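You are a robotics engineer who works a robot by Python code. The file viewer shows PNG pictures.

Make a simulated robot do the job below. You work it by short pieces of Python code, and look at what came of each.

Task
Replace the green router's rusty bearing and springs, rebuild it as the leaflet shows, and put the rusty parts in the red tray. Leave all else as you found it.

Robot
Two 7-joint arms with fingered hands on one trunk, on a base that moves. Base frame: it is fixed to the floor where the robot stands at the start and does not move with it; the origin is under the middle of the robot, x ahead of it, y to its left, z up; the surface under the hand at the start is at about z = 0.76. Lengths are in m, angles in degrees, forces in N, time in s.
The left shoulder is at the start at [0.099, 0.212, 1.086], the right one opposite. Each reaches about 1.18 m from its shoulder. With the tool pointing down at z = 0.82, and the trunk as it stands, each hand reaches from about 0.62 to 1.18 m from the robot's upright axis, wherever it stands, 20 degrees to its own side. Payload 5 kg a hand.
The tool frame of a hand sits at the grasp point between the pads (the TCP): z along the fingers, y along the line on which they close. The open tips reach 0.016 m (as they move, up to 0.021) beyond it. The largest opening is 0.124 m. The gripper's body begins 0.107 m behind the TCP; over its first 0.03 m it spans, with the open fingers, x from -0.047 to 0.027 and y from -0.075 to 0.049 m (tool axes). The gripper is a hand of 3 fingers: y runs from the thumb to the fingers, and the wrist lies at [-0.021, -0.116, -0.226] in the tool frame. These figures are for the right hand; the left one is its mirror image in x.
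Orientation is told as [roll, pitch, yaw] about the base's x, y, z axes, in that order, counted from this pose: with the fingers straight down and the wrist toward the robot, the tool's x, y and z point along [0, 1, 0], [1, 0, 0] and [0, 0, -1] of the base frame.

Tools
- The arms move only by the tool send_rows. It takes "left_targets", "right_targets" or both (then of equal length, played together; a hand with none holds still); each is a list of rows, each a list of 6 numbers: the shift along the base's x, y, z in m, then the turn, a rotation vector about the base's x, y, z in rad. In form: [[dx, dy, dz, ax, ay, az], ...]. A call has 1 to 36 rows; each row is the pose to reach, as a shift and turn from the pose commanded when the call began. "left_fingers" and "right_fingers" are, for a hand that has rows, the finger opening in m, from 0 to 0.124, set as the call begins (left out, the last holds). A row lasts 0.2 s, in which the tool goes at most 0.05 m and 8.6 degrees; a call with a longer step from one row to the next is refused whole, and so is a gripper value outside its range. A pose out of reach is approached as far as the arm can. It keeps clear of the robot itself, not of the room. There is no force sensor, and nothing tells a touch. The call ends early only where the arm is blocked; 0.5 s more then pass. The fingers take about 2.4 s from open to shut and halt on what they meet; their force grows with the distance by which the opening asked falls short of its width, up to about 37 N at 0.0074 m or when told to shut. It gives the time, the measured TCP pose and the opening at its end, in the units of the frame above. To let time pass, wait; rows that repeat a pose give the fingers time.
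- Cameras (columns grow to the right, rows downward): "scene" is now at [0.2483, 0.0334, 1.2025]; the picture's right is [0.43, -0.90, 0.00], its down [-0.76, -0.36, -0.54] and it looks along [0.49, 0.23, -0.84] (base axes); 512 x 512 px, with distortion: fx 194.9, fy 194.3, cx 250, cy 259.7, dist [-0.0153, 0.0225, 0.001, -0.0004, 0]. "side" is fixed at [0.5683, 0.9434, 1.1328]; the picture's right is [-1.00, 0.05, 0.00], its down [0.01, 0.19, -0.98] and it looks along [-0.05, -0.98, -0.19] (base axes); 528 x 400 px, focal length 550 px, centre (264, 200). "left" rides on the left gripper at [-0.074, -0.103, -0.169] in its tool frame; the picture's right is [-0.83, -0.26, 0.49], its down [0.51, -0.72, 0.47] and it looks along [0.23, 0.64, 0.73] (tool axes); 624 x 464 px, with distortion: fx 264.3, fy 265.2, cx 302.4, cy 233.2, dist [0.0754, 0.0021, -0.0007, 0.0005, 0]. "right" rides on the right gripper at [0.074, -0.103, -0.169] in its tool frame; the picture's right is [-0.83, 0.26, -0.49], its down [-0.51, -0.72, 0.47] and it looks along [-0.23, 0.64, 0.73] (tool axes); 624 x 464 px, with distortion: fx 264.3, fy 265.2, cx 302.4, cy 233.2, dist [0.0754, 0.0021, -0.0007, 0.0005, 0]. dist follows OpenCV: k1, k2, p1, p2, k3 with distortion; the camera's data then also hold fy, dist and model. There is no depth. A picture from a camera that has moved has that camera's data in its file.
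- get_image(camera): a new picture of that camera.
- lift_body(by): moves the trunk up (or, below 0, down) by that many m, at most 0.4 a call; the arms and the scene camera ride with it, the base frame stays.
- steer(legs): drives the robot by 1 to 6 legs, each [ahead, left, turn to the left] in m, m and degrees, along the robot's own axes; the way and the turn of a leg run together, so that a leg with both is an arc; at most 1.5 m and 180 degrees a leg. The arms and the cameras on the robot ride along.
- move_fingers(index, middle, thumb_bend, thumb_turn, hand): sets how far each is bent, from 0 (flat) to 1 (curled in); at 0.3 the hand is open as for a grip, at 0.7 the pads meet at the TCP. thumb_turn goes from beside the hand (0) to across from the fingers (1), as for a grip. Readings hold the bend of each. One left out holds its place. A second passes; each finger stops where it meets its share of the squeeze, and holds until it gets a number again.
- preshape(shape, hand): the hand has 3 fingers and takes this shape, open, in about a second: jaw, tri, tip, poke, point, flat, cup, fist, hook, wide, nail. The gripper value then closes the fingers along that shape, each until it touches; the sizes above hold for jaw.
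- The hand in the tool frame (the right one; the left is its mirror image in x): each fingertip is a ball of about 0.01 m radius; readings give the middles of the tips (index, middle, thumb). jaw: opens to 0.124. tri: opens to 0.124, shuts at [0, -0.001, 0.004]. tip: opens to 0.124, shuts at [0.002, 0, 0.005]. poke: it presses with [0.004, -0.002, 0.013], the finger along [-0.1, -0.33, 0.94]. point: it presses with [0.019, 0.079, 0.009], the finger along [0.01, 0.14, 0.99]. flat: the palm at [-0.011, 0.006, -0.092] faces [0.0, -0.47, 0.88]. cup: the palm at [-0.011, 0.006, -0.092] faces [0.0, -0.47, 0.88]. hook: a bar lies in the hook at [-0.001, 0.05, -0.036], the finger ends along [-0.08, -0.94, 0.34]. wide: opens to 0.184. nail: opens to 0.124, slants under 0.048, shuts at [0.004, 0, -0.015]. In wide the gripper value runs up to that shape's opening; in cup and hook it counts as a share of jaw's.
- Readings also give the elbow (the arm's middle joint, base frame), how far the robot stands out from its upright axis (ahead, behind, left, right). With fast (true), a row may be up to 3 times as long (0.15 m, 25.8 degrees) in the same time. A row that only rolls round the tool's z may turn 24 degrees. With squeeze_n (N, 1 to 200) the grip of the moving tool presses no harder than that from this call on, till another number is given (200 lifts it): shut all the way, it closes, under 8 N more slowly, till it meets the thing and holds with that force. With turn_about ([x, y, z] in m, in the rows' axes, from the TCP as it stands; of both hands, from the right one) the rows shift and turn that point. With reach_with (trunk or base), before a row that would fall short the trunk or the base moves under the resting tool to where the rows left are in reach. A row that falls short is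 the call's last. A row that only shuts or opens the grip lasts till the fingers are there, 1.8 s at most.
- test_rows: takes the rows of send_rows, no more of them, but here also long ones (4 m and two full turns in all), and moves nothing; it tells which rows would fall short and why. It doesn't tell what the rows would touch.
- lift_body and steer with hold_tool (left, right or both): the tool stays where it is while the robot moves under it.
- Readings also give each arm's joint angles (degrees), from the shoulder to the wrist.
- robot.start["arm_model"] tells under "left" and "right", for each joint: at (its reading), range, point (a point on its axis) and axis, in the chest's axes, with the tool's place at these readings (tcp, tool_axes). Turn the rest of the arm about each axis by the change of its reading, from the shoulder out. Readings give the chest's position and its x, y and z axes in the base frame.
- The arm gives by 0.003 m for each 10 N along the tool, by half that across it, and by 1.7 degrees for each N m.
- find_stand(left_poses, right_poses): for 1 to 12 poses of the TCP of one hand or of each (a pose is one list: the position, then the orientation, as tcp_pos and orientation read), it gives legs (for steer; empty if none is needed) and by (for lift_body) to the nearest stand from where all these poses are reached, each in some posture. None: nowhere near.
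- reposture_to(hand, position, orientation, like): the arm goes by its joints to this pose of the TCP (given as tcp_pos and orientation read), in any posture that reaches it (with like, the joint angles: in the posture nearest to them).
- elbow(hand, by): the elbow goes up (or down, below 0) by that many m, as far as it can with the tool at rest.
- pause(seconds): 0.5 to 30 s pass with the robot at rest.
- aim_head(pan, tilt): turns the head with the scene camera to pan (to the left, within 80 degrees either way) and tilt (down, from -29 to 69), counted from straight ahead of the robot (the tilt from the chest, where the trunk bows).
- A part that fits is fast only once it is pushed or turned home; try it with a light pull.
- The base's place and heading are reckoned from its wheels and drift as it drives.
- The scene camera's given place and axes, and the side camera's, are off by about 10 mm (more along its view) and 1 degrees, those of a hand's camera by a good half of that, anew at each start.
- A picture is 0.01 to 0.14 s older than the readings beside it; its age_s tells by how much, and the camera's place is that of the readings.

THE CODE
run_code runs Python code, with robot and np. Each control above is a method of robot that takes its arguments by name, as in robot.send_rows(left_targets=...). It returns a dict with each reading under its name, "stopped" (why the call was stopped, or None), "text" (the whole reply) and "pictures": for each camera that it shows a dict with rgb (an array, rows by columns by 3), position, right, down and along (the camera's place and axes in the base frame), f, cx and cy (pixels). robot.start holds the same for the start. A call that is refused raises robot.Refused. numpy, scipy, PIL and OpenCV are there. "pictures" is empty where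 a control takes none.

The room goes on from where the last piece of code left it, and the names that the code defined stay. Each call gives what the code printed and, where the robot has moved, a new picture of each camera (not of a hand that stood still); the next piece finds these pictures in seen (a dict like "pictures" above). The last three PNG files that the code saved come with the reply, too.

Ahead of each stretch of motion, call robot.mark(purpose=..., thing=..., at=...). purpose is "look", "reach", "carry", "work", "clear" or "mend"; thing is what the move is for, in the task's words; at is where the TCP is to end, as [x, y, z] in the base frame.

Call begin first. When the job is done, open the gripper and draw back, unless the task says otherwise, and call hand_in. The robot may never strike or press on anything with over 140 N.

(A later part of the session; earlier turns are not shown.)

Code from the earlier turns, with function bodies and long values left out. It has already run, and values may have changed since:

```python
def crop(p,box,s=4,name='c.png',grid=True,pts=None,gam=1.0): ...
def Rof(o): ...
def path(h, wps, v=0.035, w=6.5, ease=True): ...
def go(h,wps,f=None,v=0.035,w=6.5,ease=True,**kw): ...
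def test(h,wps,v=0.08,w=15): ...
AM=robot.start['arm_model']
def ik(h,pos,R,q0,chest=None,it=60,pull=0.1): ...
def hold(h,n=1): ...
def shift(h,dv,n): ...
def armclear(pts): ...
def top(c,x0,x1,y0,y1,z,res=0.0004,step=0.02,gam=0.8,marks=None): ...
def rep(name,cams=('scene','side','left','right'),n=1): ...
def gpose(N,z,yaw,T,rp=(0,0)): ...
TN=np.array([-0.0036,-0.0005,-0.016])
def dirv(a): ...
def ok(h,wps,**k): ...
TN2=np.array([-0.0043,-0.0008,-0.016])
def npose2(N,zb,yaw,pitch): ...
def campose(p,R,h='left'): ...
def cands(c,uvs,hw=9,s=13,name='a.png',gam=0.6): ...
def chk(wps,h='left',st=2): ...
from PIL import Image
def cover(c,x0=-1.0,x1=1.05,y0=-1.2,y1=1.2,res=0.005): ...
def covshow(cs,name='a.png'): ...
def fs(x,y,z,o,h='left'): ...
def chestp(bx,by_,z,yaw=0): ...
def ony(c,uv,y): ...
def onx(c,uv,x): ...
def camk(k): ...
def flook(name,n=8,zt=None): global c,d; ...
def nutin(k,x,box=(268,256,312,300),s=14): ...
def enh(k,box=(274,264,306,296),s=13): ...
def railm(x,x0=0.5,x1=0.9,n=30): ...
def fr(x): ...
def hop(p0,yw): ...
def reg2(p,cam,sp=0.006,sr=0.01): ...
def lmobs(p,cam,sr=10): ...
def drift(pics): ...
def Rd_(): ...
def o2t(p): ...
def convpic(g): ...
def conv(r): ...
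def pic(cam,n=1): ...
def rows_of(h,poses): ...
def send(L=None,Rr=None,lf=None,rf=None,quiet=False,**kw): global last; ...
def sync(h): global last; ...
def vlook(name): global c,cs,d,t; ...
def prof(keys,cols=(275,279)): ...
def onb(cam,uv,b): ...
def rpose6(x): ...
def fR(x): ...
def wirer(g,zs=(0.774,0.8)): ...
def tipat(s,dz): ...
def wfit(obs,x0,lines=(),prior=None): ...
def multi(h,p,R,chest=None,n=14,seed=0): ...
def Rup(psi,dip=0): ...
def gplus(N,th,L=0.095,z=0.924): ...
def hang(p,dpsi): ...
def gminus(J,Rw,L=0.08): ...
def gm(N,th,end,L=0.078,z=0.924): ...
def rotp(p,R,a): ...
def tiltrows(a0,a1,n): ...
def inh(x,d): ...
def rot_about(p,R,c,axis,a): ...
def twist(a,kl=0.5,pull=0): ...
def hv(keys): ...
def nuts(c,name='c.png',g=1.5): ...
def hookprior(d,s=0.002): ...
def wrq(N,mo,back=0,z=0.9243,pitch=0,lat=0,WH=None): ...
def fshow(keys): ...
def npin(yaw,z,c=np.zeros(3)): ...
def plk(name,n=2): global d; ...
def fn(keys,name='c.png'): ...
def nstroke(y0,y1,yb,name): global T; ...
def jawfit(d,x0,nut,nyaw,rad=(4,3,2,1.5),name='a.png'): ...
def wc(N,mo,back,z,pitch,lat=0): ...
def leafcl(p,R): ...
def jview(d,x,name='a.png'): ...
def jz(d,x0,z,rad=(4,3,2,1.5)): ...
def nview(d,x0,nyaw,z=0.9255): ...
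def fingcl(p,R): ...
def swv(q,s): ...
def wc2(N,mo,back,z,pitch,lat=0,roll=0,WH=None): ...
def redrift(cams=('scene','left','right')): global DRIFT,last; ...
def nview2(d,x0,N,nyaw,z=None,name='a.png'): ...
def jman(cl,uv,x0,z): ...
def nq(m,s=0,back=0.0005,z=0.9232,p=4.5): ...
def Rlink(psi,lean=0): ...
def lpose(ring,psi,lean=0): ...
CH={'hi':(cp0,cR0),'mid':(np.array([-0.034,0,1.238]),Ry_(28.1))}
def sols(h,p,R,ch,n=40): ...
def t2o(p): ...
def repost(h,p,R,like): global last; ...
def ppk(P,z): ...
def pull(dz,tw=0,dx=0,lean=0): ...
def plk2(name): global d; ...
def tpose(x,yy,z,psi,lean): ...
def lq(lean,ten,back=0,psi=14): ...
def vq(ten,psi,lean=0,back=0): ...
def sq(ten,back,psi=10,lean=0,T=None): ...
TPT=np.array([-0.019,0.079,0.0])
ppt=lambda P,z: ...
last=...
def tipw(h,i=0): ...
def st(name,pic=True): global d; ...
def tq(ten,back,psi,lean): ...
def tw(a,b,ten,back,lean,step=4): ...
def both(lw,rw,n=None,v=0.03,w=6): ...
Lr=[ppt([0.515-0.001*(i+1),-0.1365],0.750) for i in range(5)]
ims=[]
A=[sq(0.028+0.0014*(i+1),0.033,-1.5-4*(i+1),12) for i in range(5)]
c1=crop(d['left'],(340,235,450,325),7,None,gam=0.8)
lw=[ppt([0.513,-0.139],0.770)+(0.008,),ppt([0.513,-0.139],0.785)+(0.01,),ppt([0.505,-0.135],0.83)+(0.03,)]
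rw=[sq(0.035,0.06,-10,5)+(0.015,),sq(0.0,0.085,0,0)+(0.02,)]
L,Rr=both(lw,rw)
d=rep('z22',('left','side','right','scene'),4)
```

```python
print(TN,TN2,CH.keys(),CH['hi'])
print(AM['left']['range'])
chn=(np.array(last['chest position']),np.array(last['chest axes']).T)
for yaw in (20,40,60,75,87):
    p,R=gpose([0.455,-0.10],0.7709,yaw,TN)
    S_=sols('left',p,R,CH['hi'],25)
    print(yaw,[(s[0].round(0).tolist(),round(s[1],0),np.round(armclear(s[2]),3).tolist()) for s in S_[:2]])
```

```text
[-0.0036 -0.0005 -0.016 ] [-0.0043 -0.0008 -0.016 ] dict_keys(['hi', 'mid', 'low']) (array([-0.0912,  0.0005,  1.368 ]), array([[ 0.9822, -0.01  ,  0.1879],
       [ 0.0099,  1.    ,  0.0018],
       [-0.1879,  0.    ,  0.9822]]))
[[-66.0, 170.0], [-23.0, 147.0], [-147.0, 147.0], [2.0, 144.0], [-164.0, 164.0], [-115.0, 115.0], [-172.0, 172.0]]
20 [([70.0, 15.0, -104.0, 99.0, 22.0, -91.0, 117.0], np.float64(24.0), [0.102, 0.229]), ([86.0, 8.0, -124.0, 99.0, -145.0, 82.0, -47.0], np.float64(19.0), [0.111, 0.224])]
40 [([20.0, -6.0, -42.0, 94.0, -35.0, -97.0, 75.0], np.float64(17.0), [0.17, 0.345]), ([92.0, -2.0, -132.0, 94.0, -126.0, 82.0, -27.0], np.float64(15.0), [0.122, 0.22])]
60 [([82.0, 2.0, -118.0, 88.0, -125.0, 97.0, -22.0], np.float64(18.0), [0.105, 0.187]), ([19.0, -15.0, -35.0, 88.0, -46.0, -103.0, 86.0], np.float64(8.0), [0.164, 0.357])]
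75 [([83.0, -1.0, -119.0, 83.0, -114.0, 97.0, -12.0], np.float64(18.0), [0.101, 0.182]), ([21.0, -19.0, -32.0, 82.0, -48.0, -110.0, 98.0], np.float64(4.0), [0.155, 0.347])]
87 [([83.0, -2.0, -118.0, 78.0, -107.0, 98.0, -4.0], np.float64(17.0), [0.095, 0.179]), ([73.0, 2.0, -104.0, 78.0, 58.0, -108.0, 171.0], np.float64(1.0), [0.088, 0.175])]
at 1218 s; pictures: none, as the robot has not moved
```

```python
for ch in('hi','mid'):
  for p,o in [([0.45,-0.40,0.93],[0,0,0]),([0.583,-0.398,0.777],[0,0,0]),([0.557,0.085,0.97],[0,0,-40]),([0.557,0.085,0.97],[0,0,50])]:
    S_=sols('right',np.array(p),Rof(o),CH[ch],16)
    print(ch,p,o,[(s[0].round(0).tolist(),round(float(s[1]),0)) for s in S_[:3]])
print(CH)
print(test('right',[([0.29,-0.16,0.86],None),([0.33,-0.28,0.92],[-90,0,20]),([0.45,-0.40,0.93],[0,0,0])]))
```

```text
hi [0.45, -0.4, 0.93] [0, 0, 0] [([73.0, 83.0, -89.0, 123.0, 36.0, -47.0, 63.0], 21.0), ([6.0, 35.0, 10.0, 123.0, 33.0, -81.0, 12.0], 21.0), ([63.0, 83.0, -79.0, 123.0, -143.0, 47.0, -118.0], 21.0)]
hi [0.583, -0.398, 0.777] [0, 0, 0] [([26.0, 48.0, -27.0, 94.0, 33.0, -53.0, 28.0], 50.0), ([83.0, 62.0, -112.0, 94.0, 30.0, -32.0, 74.0], 35.0), ([75.0, 63.0, -101.0, 94.0, -148.0, 34.0, -112.0], 16.0)]
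hi [0.557, 0.085, 0.97] [0, 0, -40] [([110.0, 7.0, -121.0, 99.0, -113.0, 85.0, -43.0], 26.0), ([33.0, -19.0, -27.0, 99.0, 137.0, 107.0, -129.0], 4.0), ([36.0, -13.0, -32.0, 99.0, -35.0, -112.0, 57.0], 3.0)]
hi [0.557, 0.085, 0.97] [0, 0, 50] [([57.0, 24.0, -55.0, 104.0, 46.0, -73.0, 11.0], 40.0), ([96.0, 31.0, -104.0, 104.0, -121.0, 43.0, -142.0], 30.0), ([111.0, 25.0, -124.0, 104.0, 59.0, -29.0, 52.0], 23.0)]
mid [0.45, -0.4, 0.93] [0, 0, 0] [([100.0, 93.0, -84.0, 136.0, 52.0, -56.0, 54.0], 8.0), ([20.0, 111.0, -15.0, 136.0, 46.0, -38.0, 74.0], 8.0), ([14.0, 67.0, 15.0, 136.0, 51.0, -76.0, 37.0], 8.0)]
mid [0.583, -0.398, 0.777] [0, 0, 0] [([84.0, 74.0, -80.0, 112.0, 41.0, -48.0, 56.0], 32.0), ([48.0, 66.0, -35.0, 112.0, 41.0, -58.0, 42.0], 32.0), ([111.0, 73.0, -111.0, 112.0, 40.0, -42.0, 65.0], 32.0)]
mid [0.557, 0.085, 0.97] [0, 0, -40] [([134.0, 11.0, -110.0, 109.0, -106.0, 96.0, -43.0], 19.0), ([131.0, 12.0, -108.0, 109.0, 72.0, -99.0, 136.0], 16.0)]
mid [0.557, 0.085, 0.97] [0, 0, 50] [([111.0, 34.0, -87.0, 116.0, 64.0, -61.0, 37.0], 28.0), ([96.0, 31.0, -69.0, 116.0, -121.0, 73.0, -151.0], 21.0), ([73.0, 15.0, -40.0, 116.0, 44.0, -96.0, 12.0], 19.0)]
{'hi': (array([-0.0912,  0.0005,  1.368 ]), array([[ 0.9822, -0.01  ,  0.1879],
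       [ 0.0099,  1.    ,  0.0018],
       [-0.1879,  0.    ,  0.9822]])), 'mid': (array([-0.034,  0.   ,  1.238]), array([[ 0.8821,  0.    ,  0.471 ],
       [ 0.    ,  1.    ,  0.    ],
       [-0.471 ,  0.    ,  0.8821]])), 'low': (array([-0.011 ,  0.0003,  1.1261]), array([[ 0.8216,  0.0026,  0.57  ],
       [-0.0021,  1.    , -0.0015],
       [-0.57  ,  0.0001,  0.8216]]))}
every row is in reach
right fingertips at the last pose, as now bent (base frame): [[0.489, -0.39, 0.95], [0.494, -0.417, 0.943], [0.506, -0.34, 0.981]]
at 1218 s; pictures: scene, side
```

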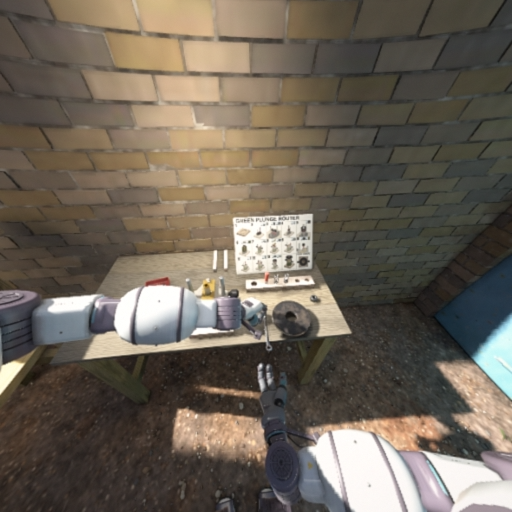

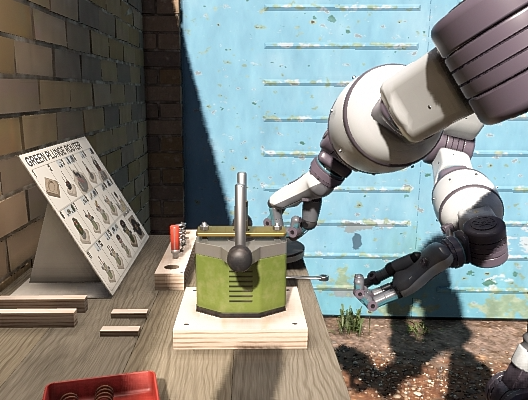

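```python
def Rzy(z,y):
    z=np.array(z,float);z/=np.linalg.norm(z);y=np.array(y,float);y-=z*(y@z);y/=np.linalg.norm(y);return np.c_[np.cross(y,z),y,z]
def simq(h,ps,ch=None,every=3):
    ch=ch or (np.array(last['chest position']),np.array(last['chest axes']).T)
    q=np.array(last[h+'_joint angles'],float)
    for i,(p,R) in enumerate(ps):
        q,e,mg,pts=ik(h,p,R,q,ch,it=25,pull=0.05)
        if i%every==0 or i==len(ps)-1: print(i,p.round(3),q.round(0),'e %.4f mg %.0f'%(e,mg),'wrist',pts[5].round(2),'elb',pts[3].round(2),np.round(armclear(pts),3))
    return q
rw=[([0.30,-0.20,0.86],Rzy([0.9,0.4,0.1],[0.4,-0.6,-0.7])),([0.33,-0.29,0.89],Rzy([0.82,0.5,-0.25],[0.5,-0.85,0])),([0.42,-0.37,0.90],Rzy([0.5,0.35,-0.8],[0.8,-0.5,0.3])),([0.53,-0.41,0.89],[0,0,0])]
Rp=path('right',rw,0.04,7.5);print(len(Rp));simq('right',Rp);print(ok('right',Rp))
def ppy(P,z,yaw): R=Rof([0,0,yaw]);return (np.r_[P[:2],z]-R@TPT,R)
lw=[ppy([0.44,-0.16],0.815,-25),ppy([0.392,-0.166],0.79,-15),ppy([0.392,-0.164],0.766,-15)+(0.012,),ppy([0.391,-0.055],0.766,5)+(0.014,)]
Lp=path('left',lw,0.03,6);print(len(Lp));simq('left',Lp);print(ok('left',Lp))
```

```text
29
0 [ 0.313 -0.116  0.814] [ 18.  44. -82. 117. -62. -74. -76.] e 0.0000 mg 27 wrist [ 0.06 -0.11  0.85] elb [-0.01 -0.52  1.  ] [0.309 0.411]
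3 [ 0.308 -0.15   0.832] [ 18.  50. -82. 121. -60. -76. -94.] e 0.0000 mg 23 wrist [ 0.06 -0.15  0.87] elb [-0.02 -0.55  1.03] [0.319 0.435]
6 [ 0.302 -0.186  0.852] [  19.   56.  -83.  125.  -58.  -77. -114.] e 0.0000 mg 19 wrist [ 0.05 -0.19  0.89] elb [-0.02 -0.59  1.07] [0.331 0.468]
9 [ 0.308 -0.225  0.868] [  21.   62.  -84.  127.  -58.  -79. -132.] e 0.0000 mg 17 wrist [ 0.06 -0.23  0.91] elb [-0.02 -0.62  1.11] [0.33  0.499]
12 [ 0.321 -0.264  0.881] [  24.   68.  -85.  128.  -59.  -79. -148.] e 0.0000 mg 16 wrist [ 0.07 -0.28  0.92] elb [-0.01 -0.64  1.16] [0.321 0.531]
15 [ 0.343 -0.302  0.891] [  30.   74.  -87.  128.  -58.  -74. -164.] e 0.0000 mg 8 wrist [ 0.09 -0.33  0.94] elb [-0.01 -0.66  1.21] [0.308 0.571]
18 [ 0.383 -0.337  0.896] [  62.   81. -112.  129.  -47.  -63. -172.] e 0.0406 mg 0 wrist [ 0.15 -0.38  0.99] elb [ 0.01 -0.68  1.28] [0.291 0.617]
21 [ 0.424 -0.371  0.9  ] [ 113.   83. -147.  127.  -33.  -47. -172.] e 0.2268 mg 0 wrist [ 0.25 -0.42  1.08] elb [ 0.02 -0.68  1.35] [0.304 0.667]
24 [ 0.477 -0.391  0.895] [ 136.   91. -146.  113.   71.   -9. -172.] e 0.7739 mg 0 wrist [ 0.36 -0.55  1.21] elb [-0.04 -0.69  1.35] [0.403 0.696]
27 [ 0.524 -0.408  0.891] [  97.   74. -119.  111.   34.  -38.   73.] e 0.0000 mg 28 wrist [ 0.4  -0.43  1.11] elb [ 0.1  -0.66  1.34] [0.301 0.611]
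28 [ 0.53 -0.41  0.89] [  96.   73. -116.  110.   37.  -39.   68.] e 0.0000 mg 31 wrist [ 0.41 -0.43  1.12] elb [ 0.1  -0.66  1.33] [0.304 0.604]
right hand would fall short: row 10, 11, 12, 13, 14 (row 10: joint 3, 7 at its end (1 is at the shoulder); short by 0.026 m and 11.0 degrees; another posture of the arm reaches the last pose; with reach_with the robot looks for a place from which the rows are in reach)
right fingertips at the last pose, as now bent (base frame): [[0.569, -0.4, 0.91], [0.574, -0.428, 0.903], [0.586, -0.351, 0.941]]
False
15
0 [ 0.442 -0.078  0.828] [  75.   31. -102.  113.   24.  -58.   67.] e 0.0000 mg 31 wrist [0.36 0.   1.05] elb [0.31 0.43 1.17] [0.129 0.338]
3 [ 0.371 -0.111  0.813] [ 66.  26. -99. 117.  14. -74.  78.] e 0.0000 mg 27 wrist [ 0.27 -0.04  1.04] elb [0.29 0.39 1.11] [0.164 0.302]
6 [ 0.321 -0.126  0.778] [ 58.  22. -99. 117.   6. -84.  86.] e 0.0000 mg 27 wrist [ 0.21 -0.08  1.  ] elb [0.25 0.36 1.05] [0.189 0.266]
9 [ 0.317 -0.098  0.766] [ 54.  24. -97. 117.   3. -87.  89.] e 0.0000 mg 27 wrist [ 0.21 -0.06  0.99] elb [0.23 0.38 1.03] [0.2   0.266]
12 [ 0.312 -0.057  0.766] [ 50.  27. -93. 120.   0. -93.  94.] e 0.0000 mg 22 wrist [ 0.2  -0.04  0.99] elb [0.2  0.4  1.02] [0.217 0.275]
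14 [ 0.311 -0.043  0.766] [ 48.  28. -92. 121.  -1. -95.  95.] e 0.0000 mg 20 wrist [ 0.19 -0.03  0.99] elb [0.19 0.41 1.01] [0.223 0.279]
True
at 1218 s; pictures: scene, side
```

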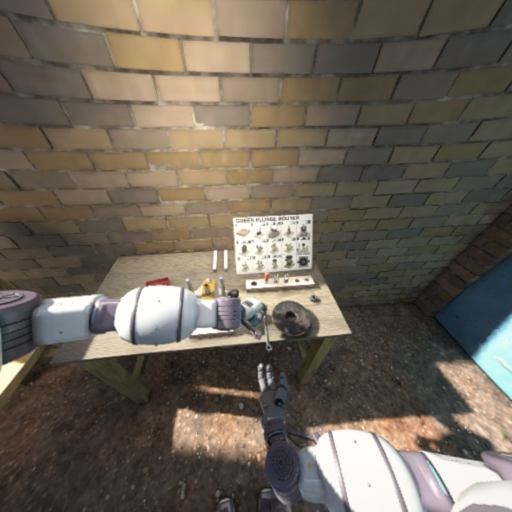

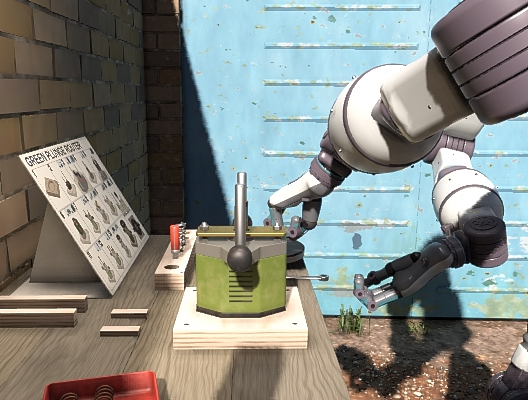

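```python
rw=[([0.31,-0.21,0.86],Rzy([0.9,0.05,0.15],[0.15,0.6,-0.75])),([0.35,-0.30,0.89],Rzy([0.88,-0.2,-0.3],[0.25,0.95,0])),([0.44,-0.38,0.90],Rzy([0.5,-0.2,-0.82],[0.8,0.55,0.3])),([0.55,-0.405,0.88],[0,0,0])]
Rp=path('right',rw,0.04,7.5);print(len(Rp));simq('right',Rp);print(ok('right',Rp))
```

```text
29
0 [ 0.314 -0.119  0.815] [ 18.  45. -82. 118. -62. -72. -72.] e 0.0000 mg 26 wrist [ 0.06 -0.11  0.85] elb [-0.01 -0.52  1.  ] [0.31  0.415]
3 [ 0.311 -0.175  0.842] [ 18.  59. -80. 126. -61. -57. -51.] e 0.0000 mg 18 wrist [ 0.07 -0.21  0.9 ] elb [-0.02 -0.6   1.09] [0.319 0.485]
6 [ 0.316 -0.224  0.865] [ 18.  70. -76. 129. -68. -45. -20.] e 0.0000 mg 15 wrist [ 0.08 -0.29  0.93] elb [-0.03 -0.65  1.17] [0.318 0.553]
9 [ 0.33  -0.256  0.875] [ 16.  74. -72. 130. -71. -42.   7.] e 0.0000 mg 14 wrist [ 0.1  -0.32  0.95] elb [-0.04 -0.66  1.2 ] [0.313 0.582]
12 [ 0.344 -0.287  0.886] [ 16.  78. -68. 130. -74. -41.  36.] e 0.0000 mg 14 wrist [ 0.11 -0.35  0.97] elb [-0.04 -0.67  1.24] [0.308 0.612]
15 [ 0.371 -0.319  0.892] [ 18.  81. -65. 130. -65. -41.  55.] e 0.0000 mg 14 wrist [ 0.15 -0.37  1.  ] elb [-0.04 -0.68  1.26] [0.299 0.628]
18 [ 0.406 -0.35   0.896] [ 21.  82. -61. 129. -47. -38.  65.] e 0.0000 mg 15 wrist [ 0.19 -0.39  1.03] elb [-0.03 -0.68  1.28] [0.29  0.636]
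21 [ 0.441 -0.38   0.9  ] [ 26.  83. -58. 126. -24. -34.  70.] e 0.0000 mg 18 wrist [ 0.25 -0.41  1.06] elb [-0.02 -0.68  1.29] [0.287 0.64 ]
24 [ 0.495 -0.393  0.89 ] [ 38.  77. -58. 119.  13. -39.  55.] e 0.0000 mg 25 wrist [ 0.34 -0.41  1.09] elb [ 0.01 -0.67  1.25] [0.282 0.587]
27 [ 0.544 -0.404  0.881] [ 46.  70. -58. 109.  38. -48.  49.] e 0.0000 mg 35 wrist [ 0.42 -0.42  1.1 ] elb [ 0.06 -0.65  1.22] [0.293 0.532]
28 [ 0.55  -0.405  0.88 ] [ 47.  69. -58. 107.  40. -49.  49.] e 0.0000 mg 37 wrist [ 0.43 -0.43  1.11] elb [ 0.07 -0.65  1.22] [0.295 0.525]
True
at 1218 s; pictures: scene, side
```

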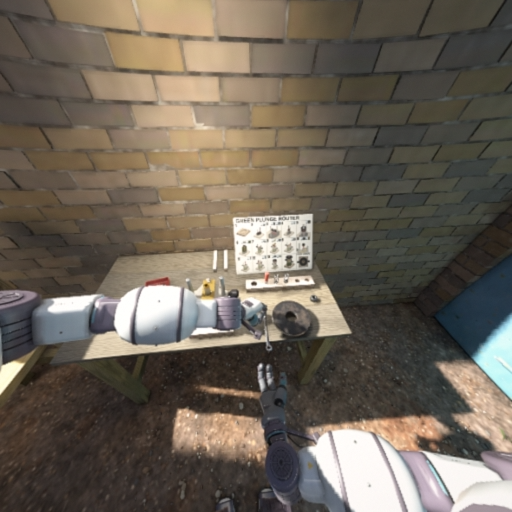

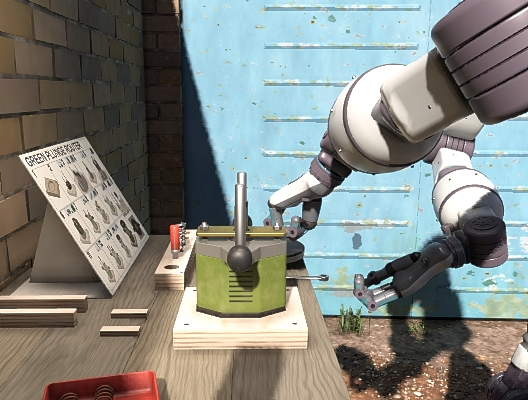

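```python
robot.mark(purpose='mend',thing='wrench (swing it clear of the base for a pinch)',at=list(ppy([0.391,-0.055],0.766,5)[0]))
lw=[ppy([0.44,-0.16],0.815,-25),ppy([0.392,-0.166],0.79,-15),ppy([0.392,-0.164],0.766,-15)+(0.012,)]
Lp=path('left',lw,0.025,5)
Lp=hold('left',len(Rp)-len(Lp)-6)+Lp
r=send(Lp,Rp)
d=rep('z23',('left','side','right'),2);print(tipw('left'))
crop(d['sidec'],(280,240,360,310),10,'a.png',gam=0.8);
```

```text
t 1224.5 stopped None
left [0.3197, -0.1252, 0.7682] [0.2, -0.1, -15.12] w 0.1191 err mm [-0.9  0.   2.2] deg [ 0.2 -0.1 -0.1] 
   tips [[-0.0188, 0.0775, 0.0002], [0.0135, -0.0076, -0.0704], [-0.0233, 0.0368, -0.0314]] q [61.0, 21.4, -103.5, 115.8, 6.9, -82.8, 90.4]
right [0.5509, -0.4058, 0.8791] [0.0, 0.1, -0.12] w 0.0401 err mm [ 0.9 -0.8 -0.9] deg [ 0.   0.1 -0.1] 
   tips [[0.0123, 0.0415, -0.0198], [-0.0145, 0.0474, -0.0127], [0.0624, 0.0591, -0.0517]] q [49.7, 69.9, -61.0, 106.8, 40.6, -48.3, 49.5]
left true tcp [ 0.3204 -0.1272  0.7672] router [-0.2294 -0.2185  0.7672] dev mm [-0.2 -2.   1.2] deg [ 0.3 -0.2  0. ]
right true tcp [ 0.55   -0.4056  0.8807] router [ 0.0075 -0.4906  0.8807] dev mm [-0.  -0.6  0.7] deg [-0.1  0.1 -0. ]
[ 0.3896 -0.1636  0.7681]
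at 1224 s; pictures: scene, right, left, side, a.png
```

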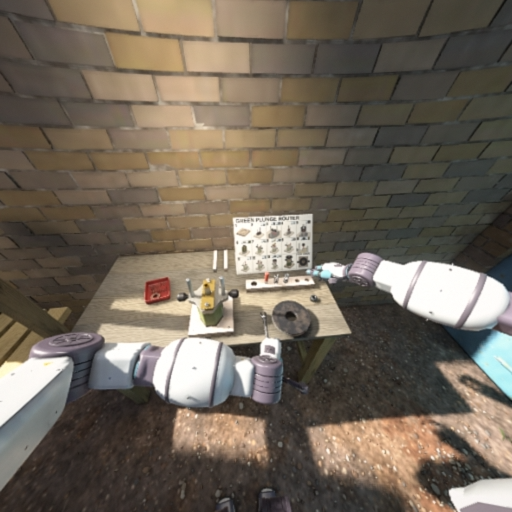

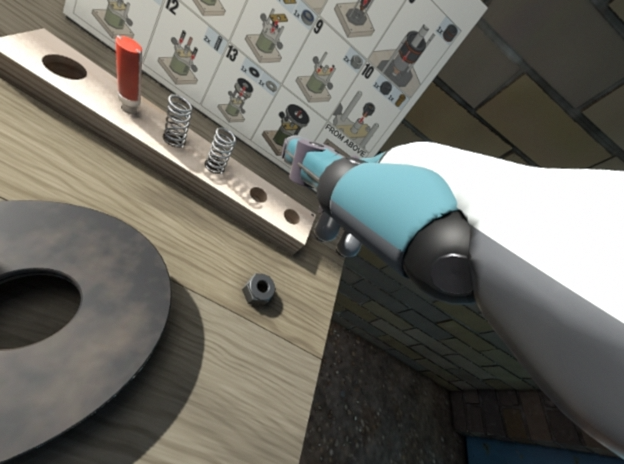

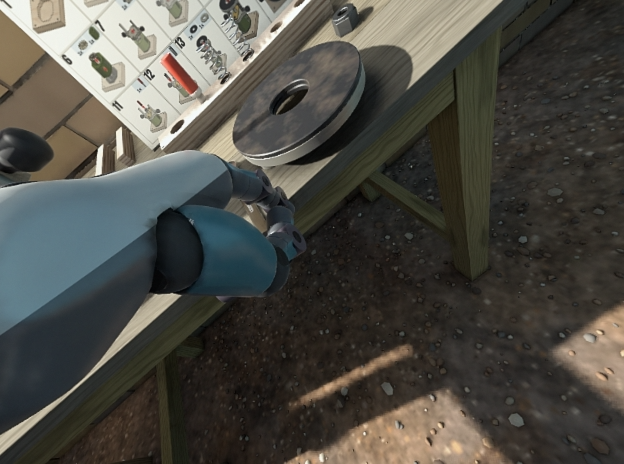

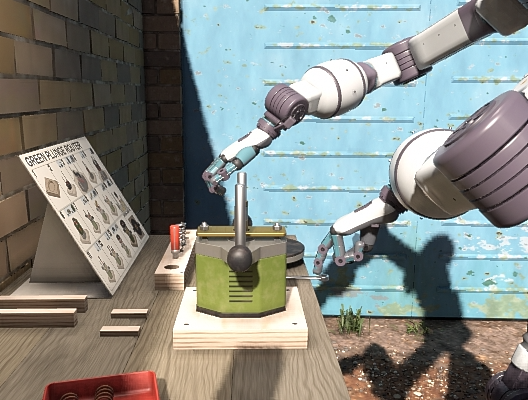

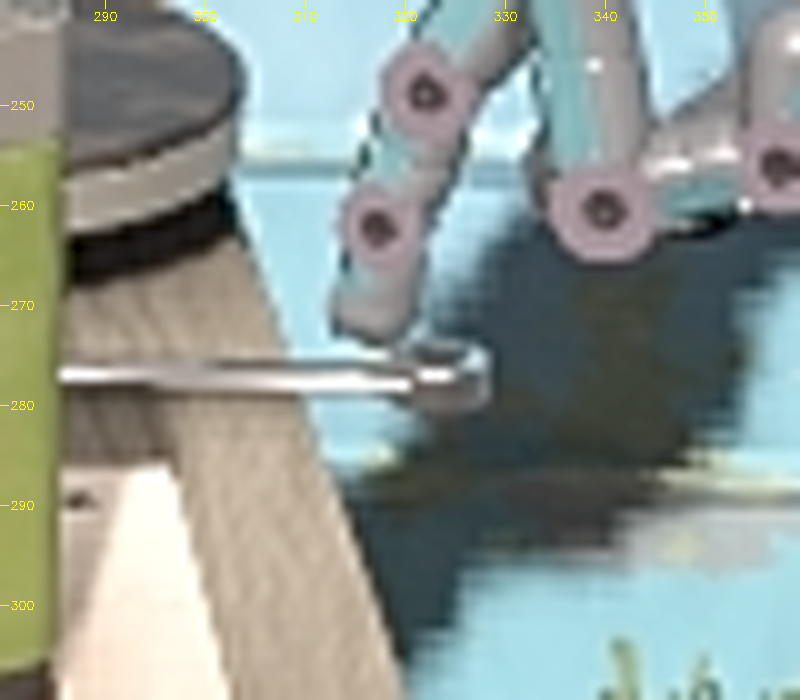

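```python
lw=[ppy([0.393,-0.160],0.7605,-15)+(0.005,),ppy([0.393,-0.15],0.7605,-13)+(0.008,),ppy([0.392,-0.062],0.7605,3)+(0.011,)]
print(ok('left',lw))
r=go('left',lw,ease=False)
d=rep('z24',('left','side','right','scene'),3);print(tipw('left'))
crop(d['sidec'],(270,250,360,320),10,'a.png',gam=0.8);crop(d['scenec'],(220,295,300,365),10,'b.png',gam=0.8);
```

```text
True
t 1226.6 stopped None
left [0.3095, -0.0479, 0.7609] [-0.3, -0.2, 2.88] w 0.1191 err mm [-2.6 -0.7  0.4] deg [-0.3 -0.2 -0.1] 
   tips [[-0.0188, 0.0775, 0.0002], [0.0135, -0.0076, -0.0704], [-0.0233, 0.0368, -0.0314]] q [55.9, 27.6, -101.0, 120.1, 3.3, -92.6, 101.9]
left true tcp [ 0.3117 -0.0488  0.7614] router [-0.2403 -0.1403  0.7614] dev mm [-0.4 -1.6  0.9] deg [-0.3 -0.2 -0.1]
right true tcp [ 0.5497 -0.4056  0.8815] router [ 0.0073 -0.4905  0.8815] dev mm [-0.3 -0.6  1.5] deg [-0.1  0.1  0. ]
[ 0.3878 -0.0628  0.7611]
at 1227 s; pictures: scene, left, side, a.png, b.png
```

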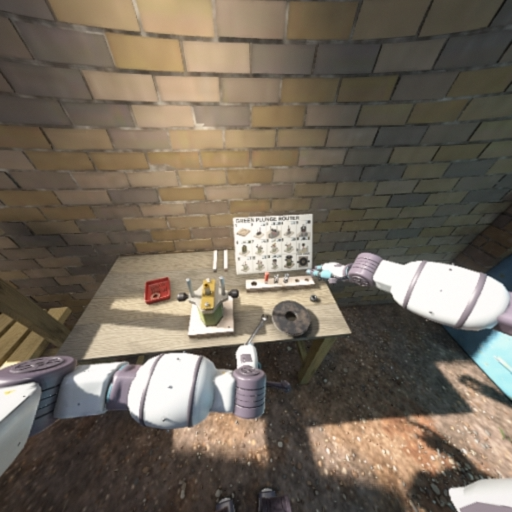

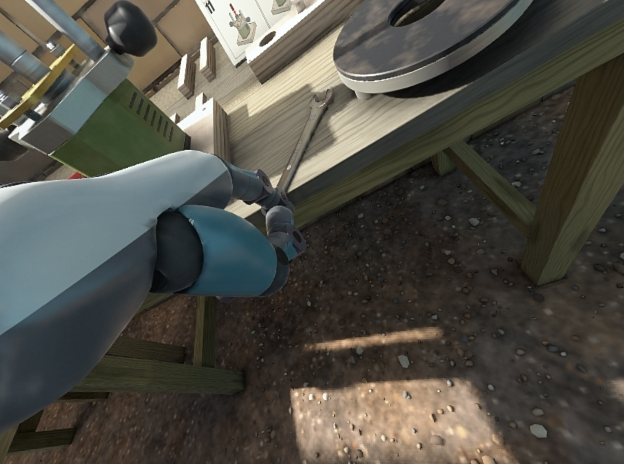

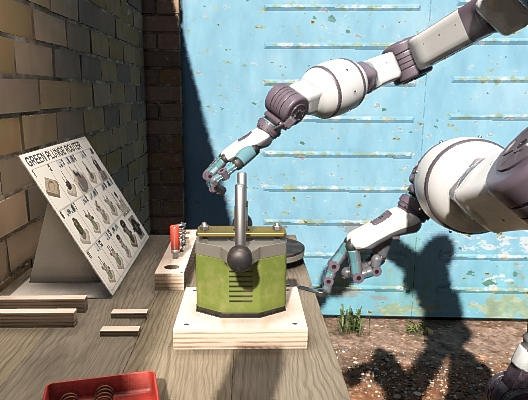

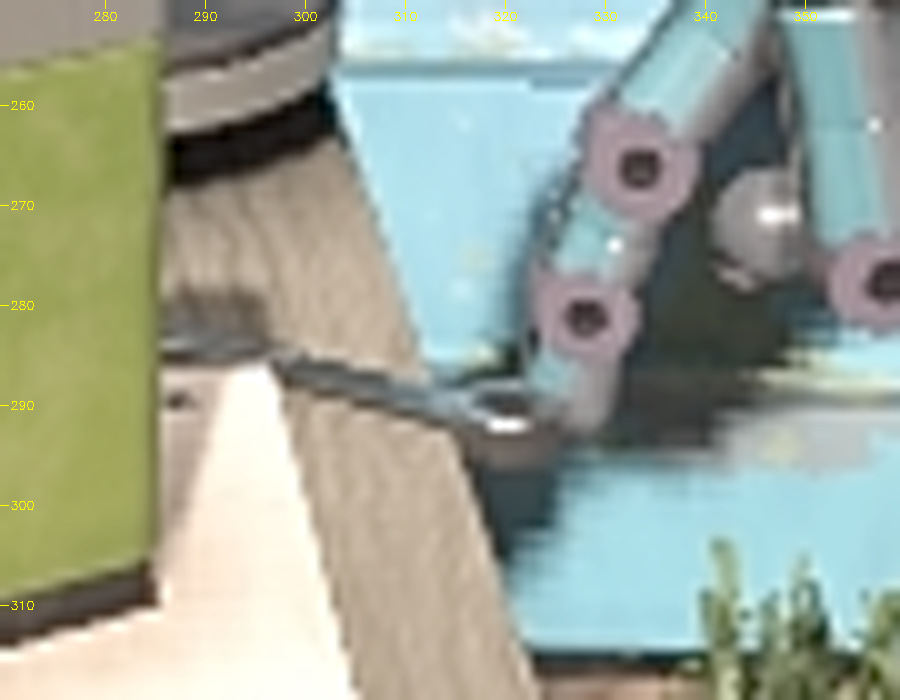

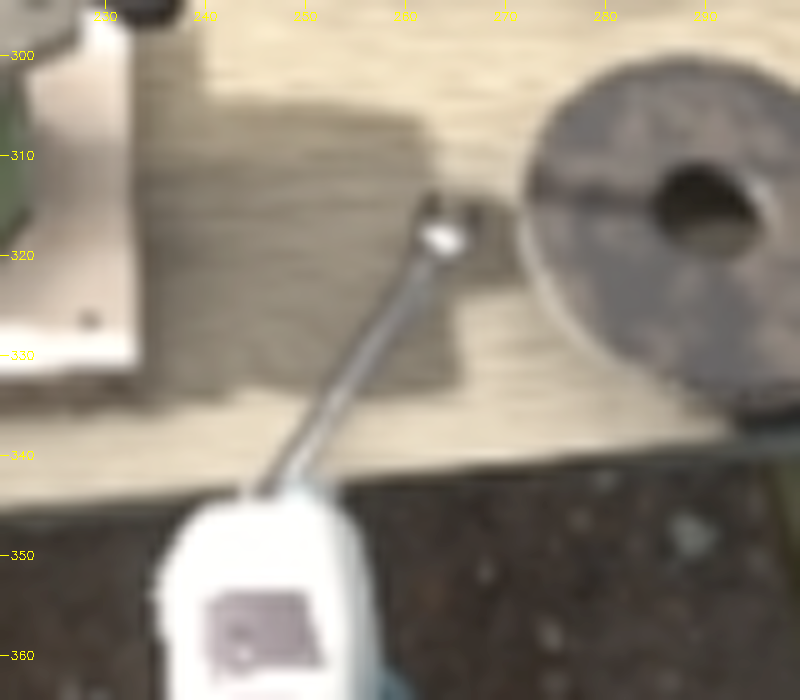

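```python
Image.fromarray(top(d['leftc'],0.37,0.55,-0.18,-0.01,0.7650,res=0.0002,step=0.02)).save('a.png')
import linecache
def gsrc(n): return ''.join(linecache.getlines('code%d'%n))
hits=[n for n in range(1,600) if '0.7709' in gsrc(n)];print(hits)
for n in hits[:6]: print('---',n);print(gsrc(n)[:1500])
```

```text
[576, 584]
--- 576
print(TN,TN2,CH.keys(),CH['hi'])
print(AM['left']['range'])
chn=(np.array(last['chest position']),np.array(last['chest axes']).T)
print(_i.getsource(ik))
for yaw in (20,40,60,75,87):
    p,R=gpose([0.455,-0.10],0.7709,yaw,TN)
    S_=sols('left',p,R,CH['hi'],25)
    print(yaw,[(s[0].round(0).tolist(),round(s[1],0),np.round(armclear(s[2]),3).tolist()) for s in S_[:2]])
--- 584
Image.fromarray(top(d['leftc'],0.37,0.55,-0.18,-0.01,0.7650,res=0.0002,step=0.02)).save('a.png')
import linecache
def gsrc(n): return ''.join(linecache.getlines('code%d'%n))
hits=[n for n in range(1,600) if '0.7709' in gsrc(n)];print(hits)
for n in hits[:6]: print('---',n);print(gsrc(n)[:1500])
at 1227 s; pictures: a.png
```

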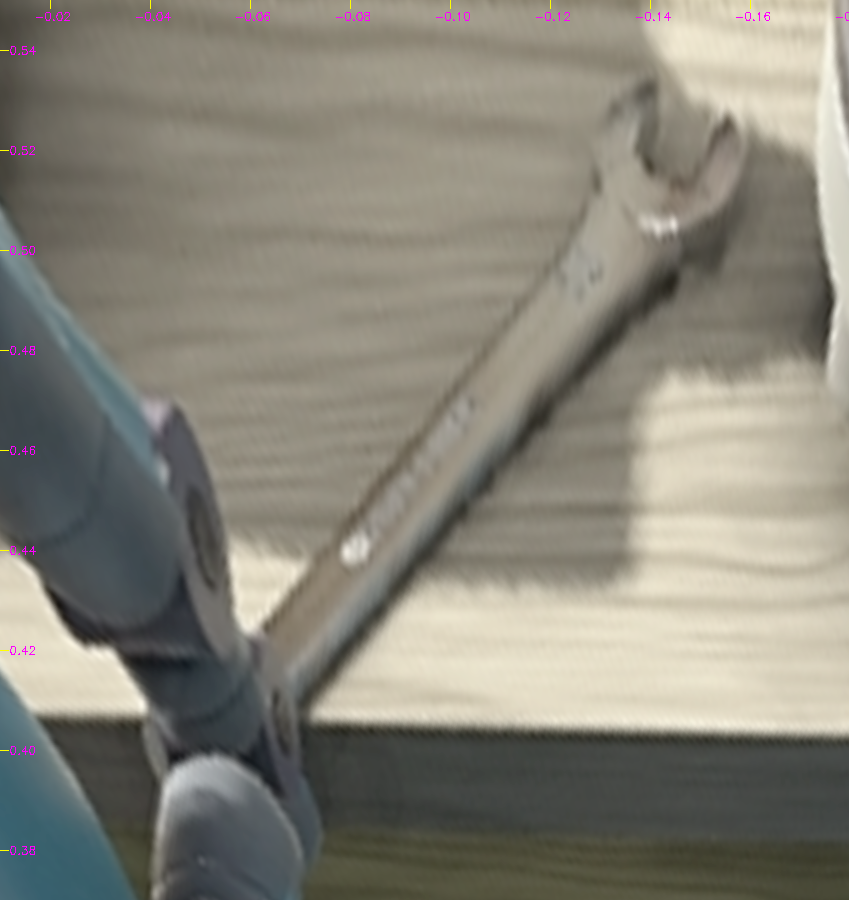

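```python
G=np.array([0.464,-0.1005,0]);yw=51.7
pg,Rg=gpose(G,0.7709,yw,TN)
up=[ppy([0.388,-0.075],0.763,3)+(0.012,),ppy([0.392,-0.078],0.80,8),(pg+[-0.04,0.005,0.075],[0,0,32]),(pg+[0,0,0.06],Rg)]
GH=np.array([0.566,0.290,0])-0.073*dirv(-99.5);ph,Rh=gpose(GH,0.7709,-9.5,TN);print(GH,ph)
car=[(pg+[0,0,0.03],Rg),([0.425,-0.07,0.835],[0,0,35]),([0.395,0.03,0.84],[0,0,5]),([0.395,0.20,0.84],[0,0,-9.5]),([0.44,0.33,0.84],Rh),(ph+[-0.01,0,0.05],Rh),(ph,Rh)]
al_=up+[(pg,Rg)]+car
print(ok('left',al_));simq('left',path('left',al_),every=4);
```

```text
[0.578 0.362 0.   ] [0.5791 0.3655 0.7549]
True
0 [ 0.311 -0.051  0.761] [  55.   27. -100.  120.    3.  -93.  101.] e 0.0000 mg 22 wrist [ 0.19 -0.04  0.99] elb [0.23 0.4  1.05] [0.208 0.276]
4 [ 0.364 -0.081  0.814] [  54.   20.  -89.  115.    9. -107.  106.] e 0.0000 mg 8 wrist [ 0.25 -0.1   1.04] elb [0.25 0.34 1.03] [0.179 0.255]
8 [ 0.449 -0.096  0.82 ] [  57.   11.  -83.   99.   16. -115.  120.] e 0.0034 mg 0 wrist [ 0.35 -0.16  1.05] elb [0.27 0.27 1.04] [0.125 0.223]
12 [ 0.455 -0.093  0.794] [  61.   11.  -89.   95.   23. -112.  128.] e 0.0000 mg 3 wrist [ 0.36 -0.17  1.02] elb [0.29 0.27 1.06] [0.111 0.218]
16 [ 0.413 -0.03   0.837] [  70.   25. -100.  116.   23. -101.  117.] e 0.0000 mg 14 wrist [ 0.3  -0.06  1.06] elb [0.31 0.38 1.13] [0.158 0.291]
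20 [0.395 0.073 0.84 ] [  73.   43. -105.  127.   16.  -81.   99.] e 0.0000 mg 17 wrist [0.28 0.09 1.07] elb [0.25 0.52 1.18] [0.199 0.391]
24 [0.399 0.211 0.84 ] [  73.   64. -104.  128.   15.  -57.   81.] e 0.0000 mg 16 wrist [0.29 0.25 1.07] elb [0.14 0.63 1.24] [0.232 0.498]
28 [0.453 0.333 0.837] [  74.   72. -100.  118.   25.  -41.   67.] e 0.0000 mg 26 wrist [0.34 0.37 1.06] elb [0.08 0.66 1.28] [0.25  0.557]
32 [0.572 0.365 0.791] [ 74.  62. -98.  96.  37. -32.  55.] e 0.0000 mg 48 wrist [0.46 0.41 1.02] elb [0.15 0.62 1.24] [0.185 0.492]
34 [0.579 0.365 0.755] [ 70.  59. -97.  92.  35. -30.  56.] e 0.0000 mg 50 wrist [0.47 0.41 0.98] elb [0.16 0.61 1.22] [0.168 0.467]
at 1227 s; pictures: scene, side
```

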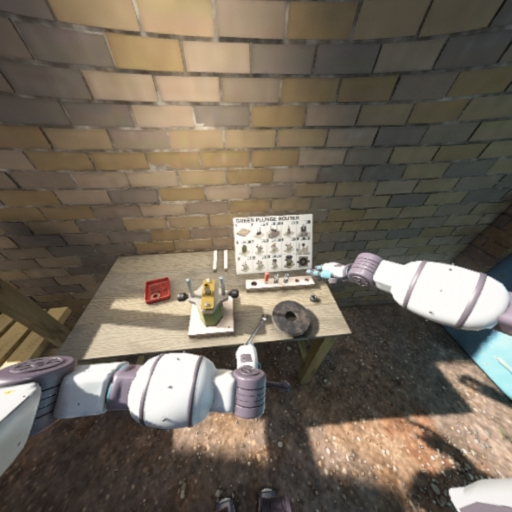

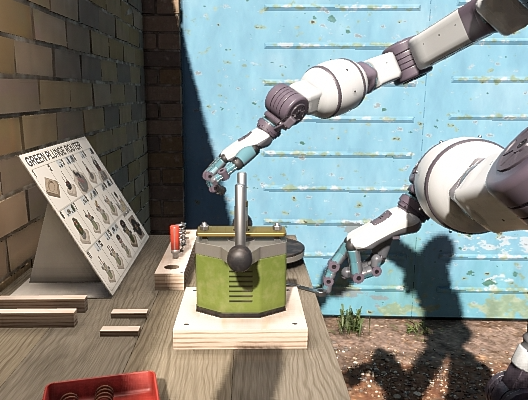

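```python
robot.mark(purpose='reach',thing='wrench',at=[float(v) for v in pg])
r=go('left',up[:3],v=0.03,quiet=True)
last=conv(robot.preshape(shape='nail',hand='left'));print(last['left_fingertips'])
r=go('left',[(pg+[0,0,0.06],Rg,0.015),(pg+[0,0,0.022],Rg,0.012)],f=0.025,w=5)
d=rep('z25',('left','side'),3)
pp,RR_=d['leftt'];tips=np.array([(pp+RR_@t) for t in np.array(last['left_fingertips'])]);print(tips,last['left_bend'])
Image.fromarray(top(d['leftc'],0.39,0.55,-0.18,-0.02,0.7650,res=0.0002,step=0.02,marks=list(tips)+[G])).save('a.png')
```

```text
[[-0.0013, 0.0709, 0.0027], [0.0133, -0.0048, -0.0583], [-0.0014, -0.0679, 0.0028]]
t 1232.4 stopped None
left [0.4602, -0.0986, 0.7774] [0.0, -0.3, 51.68] w 0.0241 err mm [-1.3 -0.7  0.5] deg [ 0.2 -0.2 -0. ] 
   tips [[-0.0049, 0.0202, -0.0151], [0.0133, -0.0048, -0.0583], [-0.003, -0.0224, -0.0171]] q [58.8, 9.0, -87.1, 91.6, 20.3, -112.3, 128.7]
left true tcp [ 0.4622 -0.0985  0.7771] router [-0.0885 -0.186   0.7771] dev mm [ 0.7 -0.6  0.2] deg [ 0.2 -0.1 -0. ]
[[ 0.4785 -0.0857  0.7923]
 [ 0.4486 -0.0943  0.8354]
 [ 0.4506 -0.118   0.7941]] [0.72, 0.93, 0.5, 1.0]
at 1232 s; pictures: scene, left, side, a.png
```

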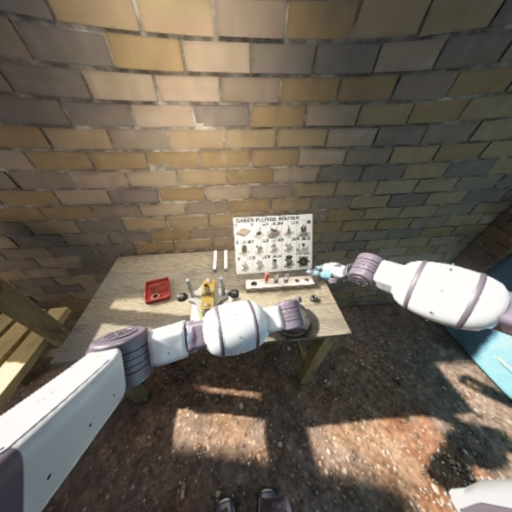

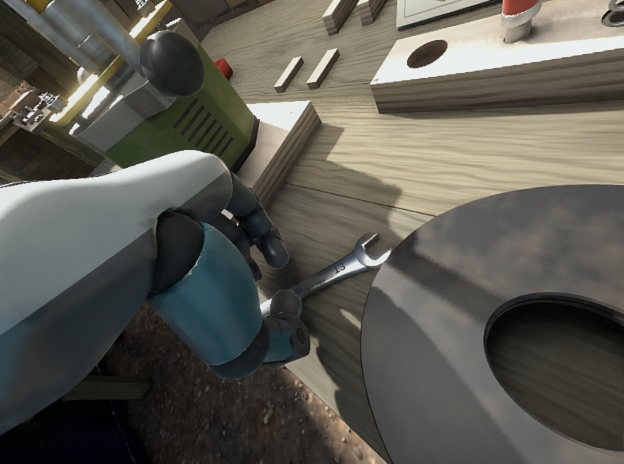

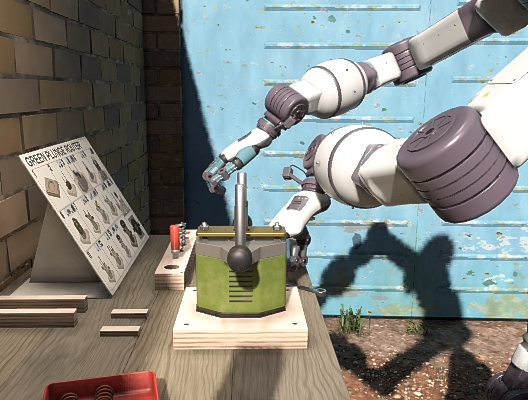

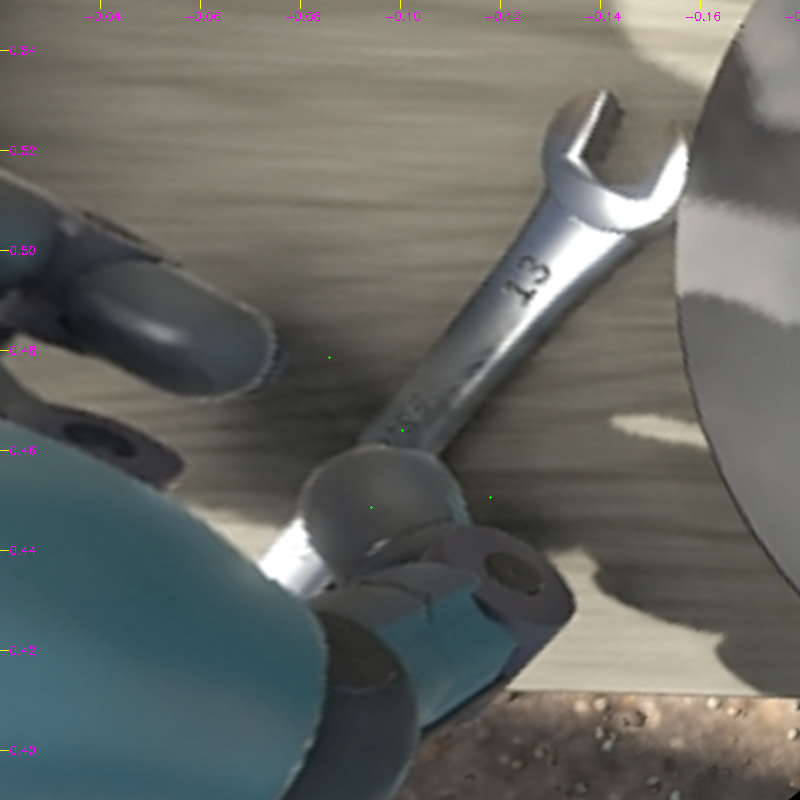

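```python
p=pg+[0,0,-0.0005]
send(L=[(p+[0,0,z],Rg) for z in(0.013,0.006,0.002,0.0)],quiet=True)
print([tipw('left',i).round(4) for i in(0,2)])
send(L=hold('left',1),lf=0.0,squeeze_n=5)
robot.mark(purpose='carry',thing='wrench',at=[float(v) for v in ph])
send(L=shift('left',[0,0,0.024],3))
d=rep('z26',('left','side'),3)
crop(d['left'],(230,200,410,360),6,'a.png',gam=0.7);crop(d['side'],(270,230,350,310),10,'b.png',gam=0.8);
```

```text
[array([ 0.4805, -0.0826,  0.7697]), array([ 0.4493, -0.1177,  0.7718])]
t 1235.3 stopped None
left [0.4617, -0.0976, 0.7545] [-0.1, -0.3, 51.68] w 0.0061 err mm [0.2 0.3 0.1] deg [ 0.2 -0.3 -0. ] 
   tips [[-0.0063, 0.0124, -0.0142], [0.0131, -0.0056, -0.0634], [-0.0031, -0.0158, -0.0162]] q [58.3, 8.8, -88.2, 89.5, 19.8, -110.1, 129.2]
t 1236.4 stopped None
left [0.4606, -0.098, 0.7791] [0.0, -0.3, 51.68] w 0.0059 err mm [-0.9 -0.1  0.7] deg [ 0.2 -0.2 -0. ] 
   tips [[-0.0063, 0.0124, -0.0142], [0.0131, -0.0038, -0.0686], [-0.0031, -0.0158, -0.0162]] q [59.2, 9.2, -87.5, 91.9, 20.9, -112.3, 129.1]
left true tcp [ 0.4627 -0.0978  0.78  ] router [-0.0881 -0.1852  0.78  ] dev mm [1.2 0.1 1.6] deg [ 0.2 -0.2  0. ]
at 1236 s; pictures: scene, left, side, a.png, b.png
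```

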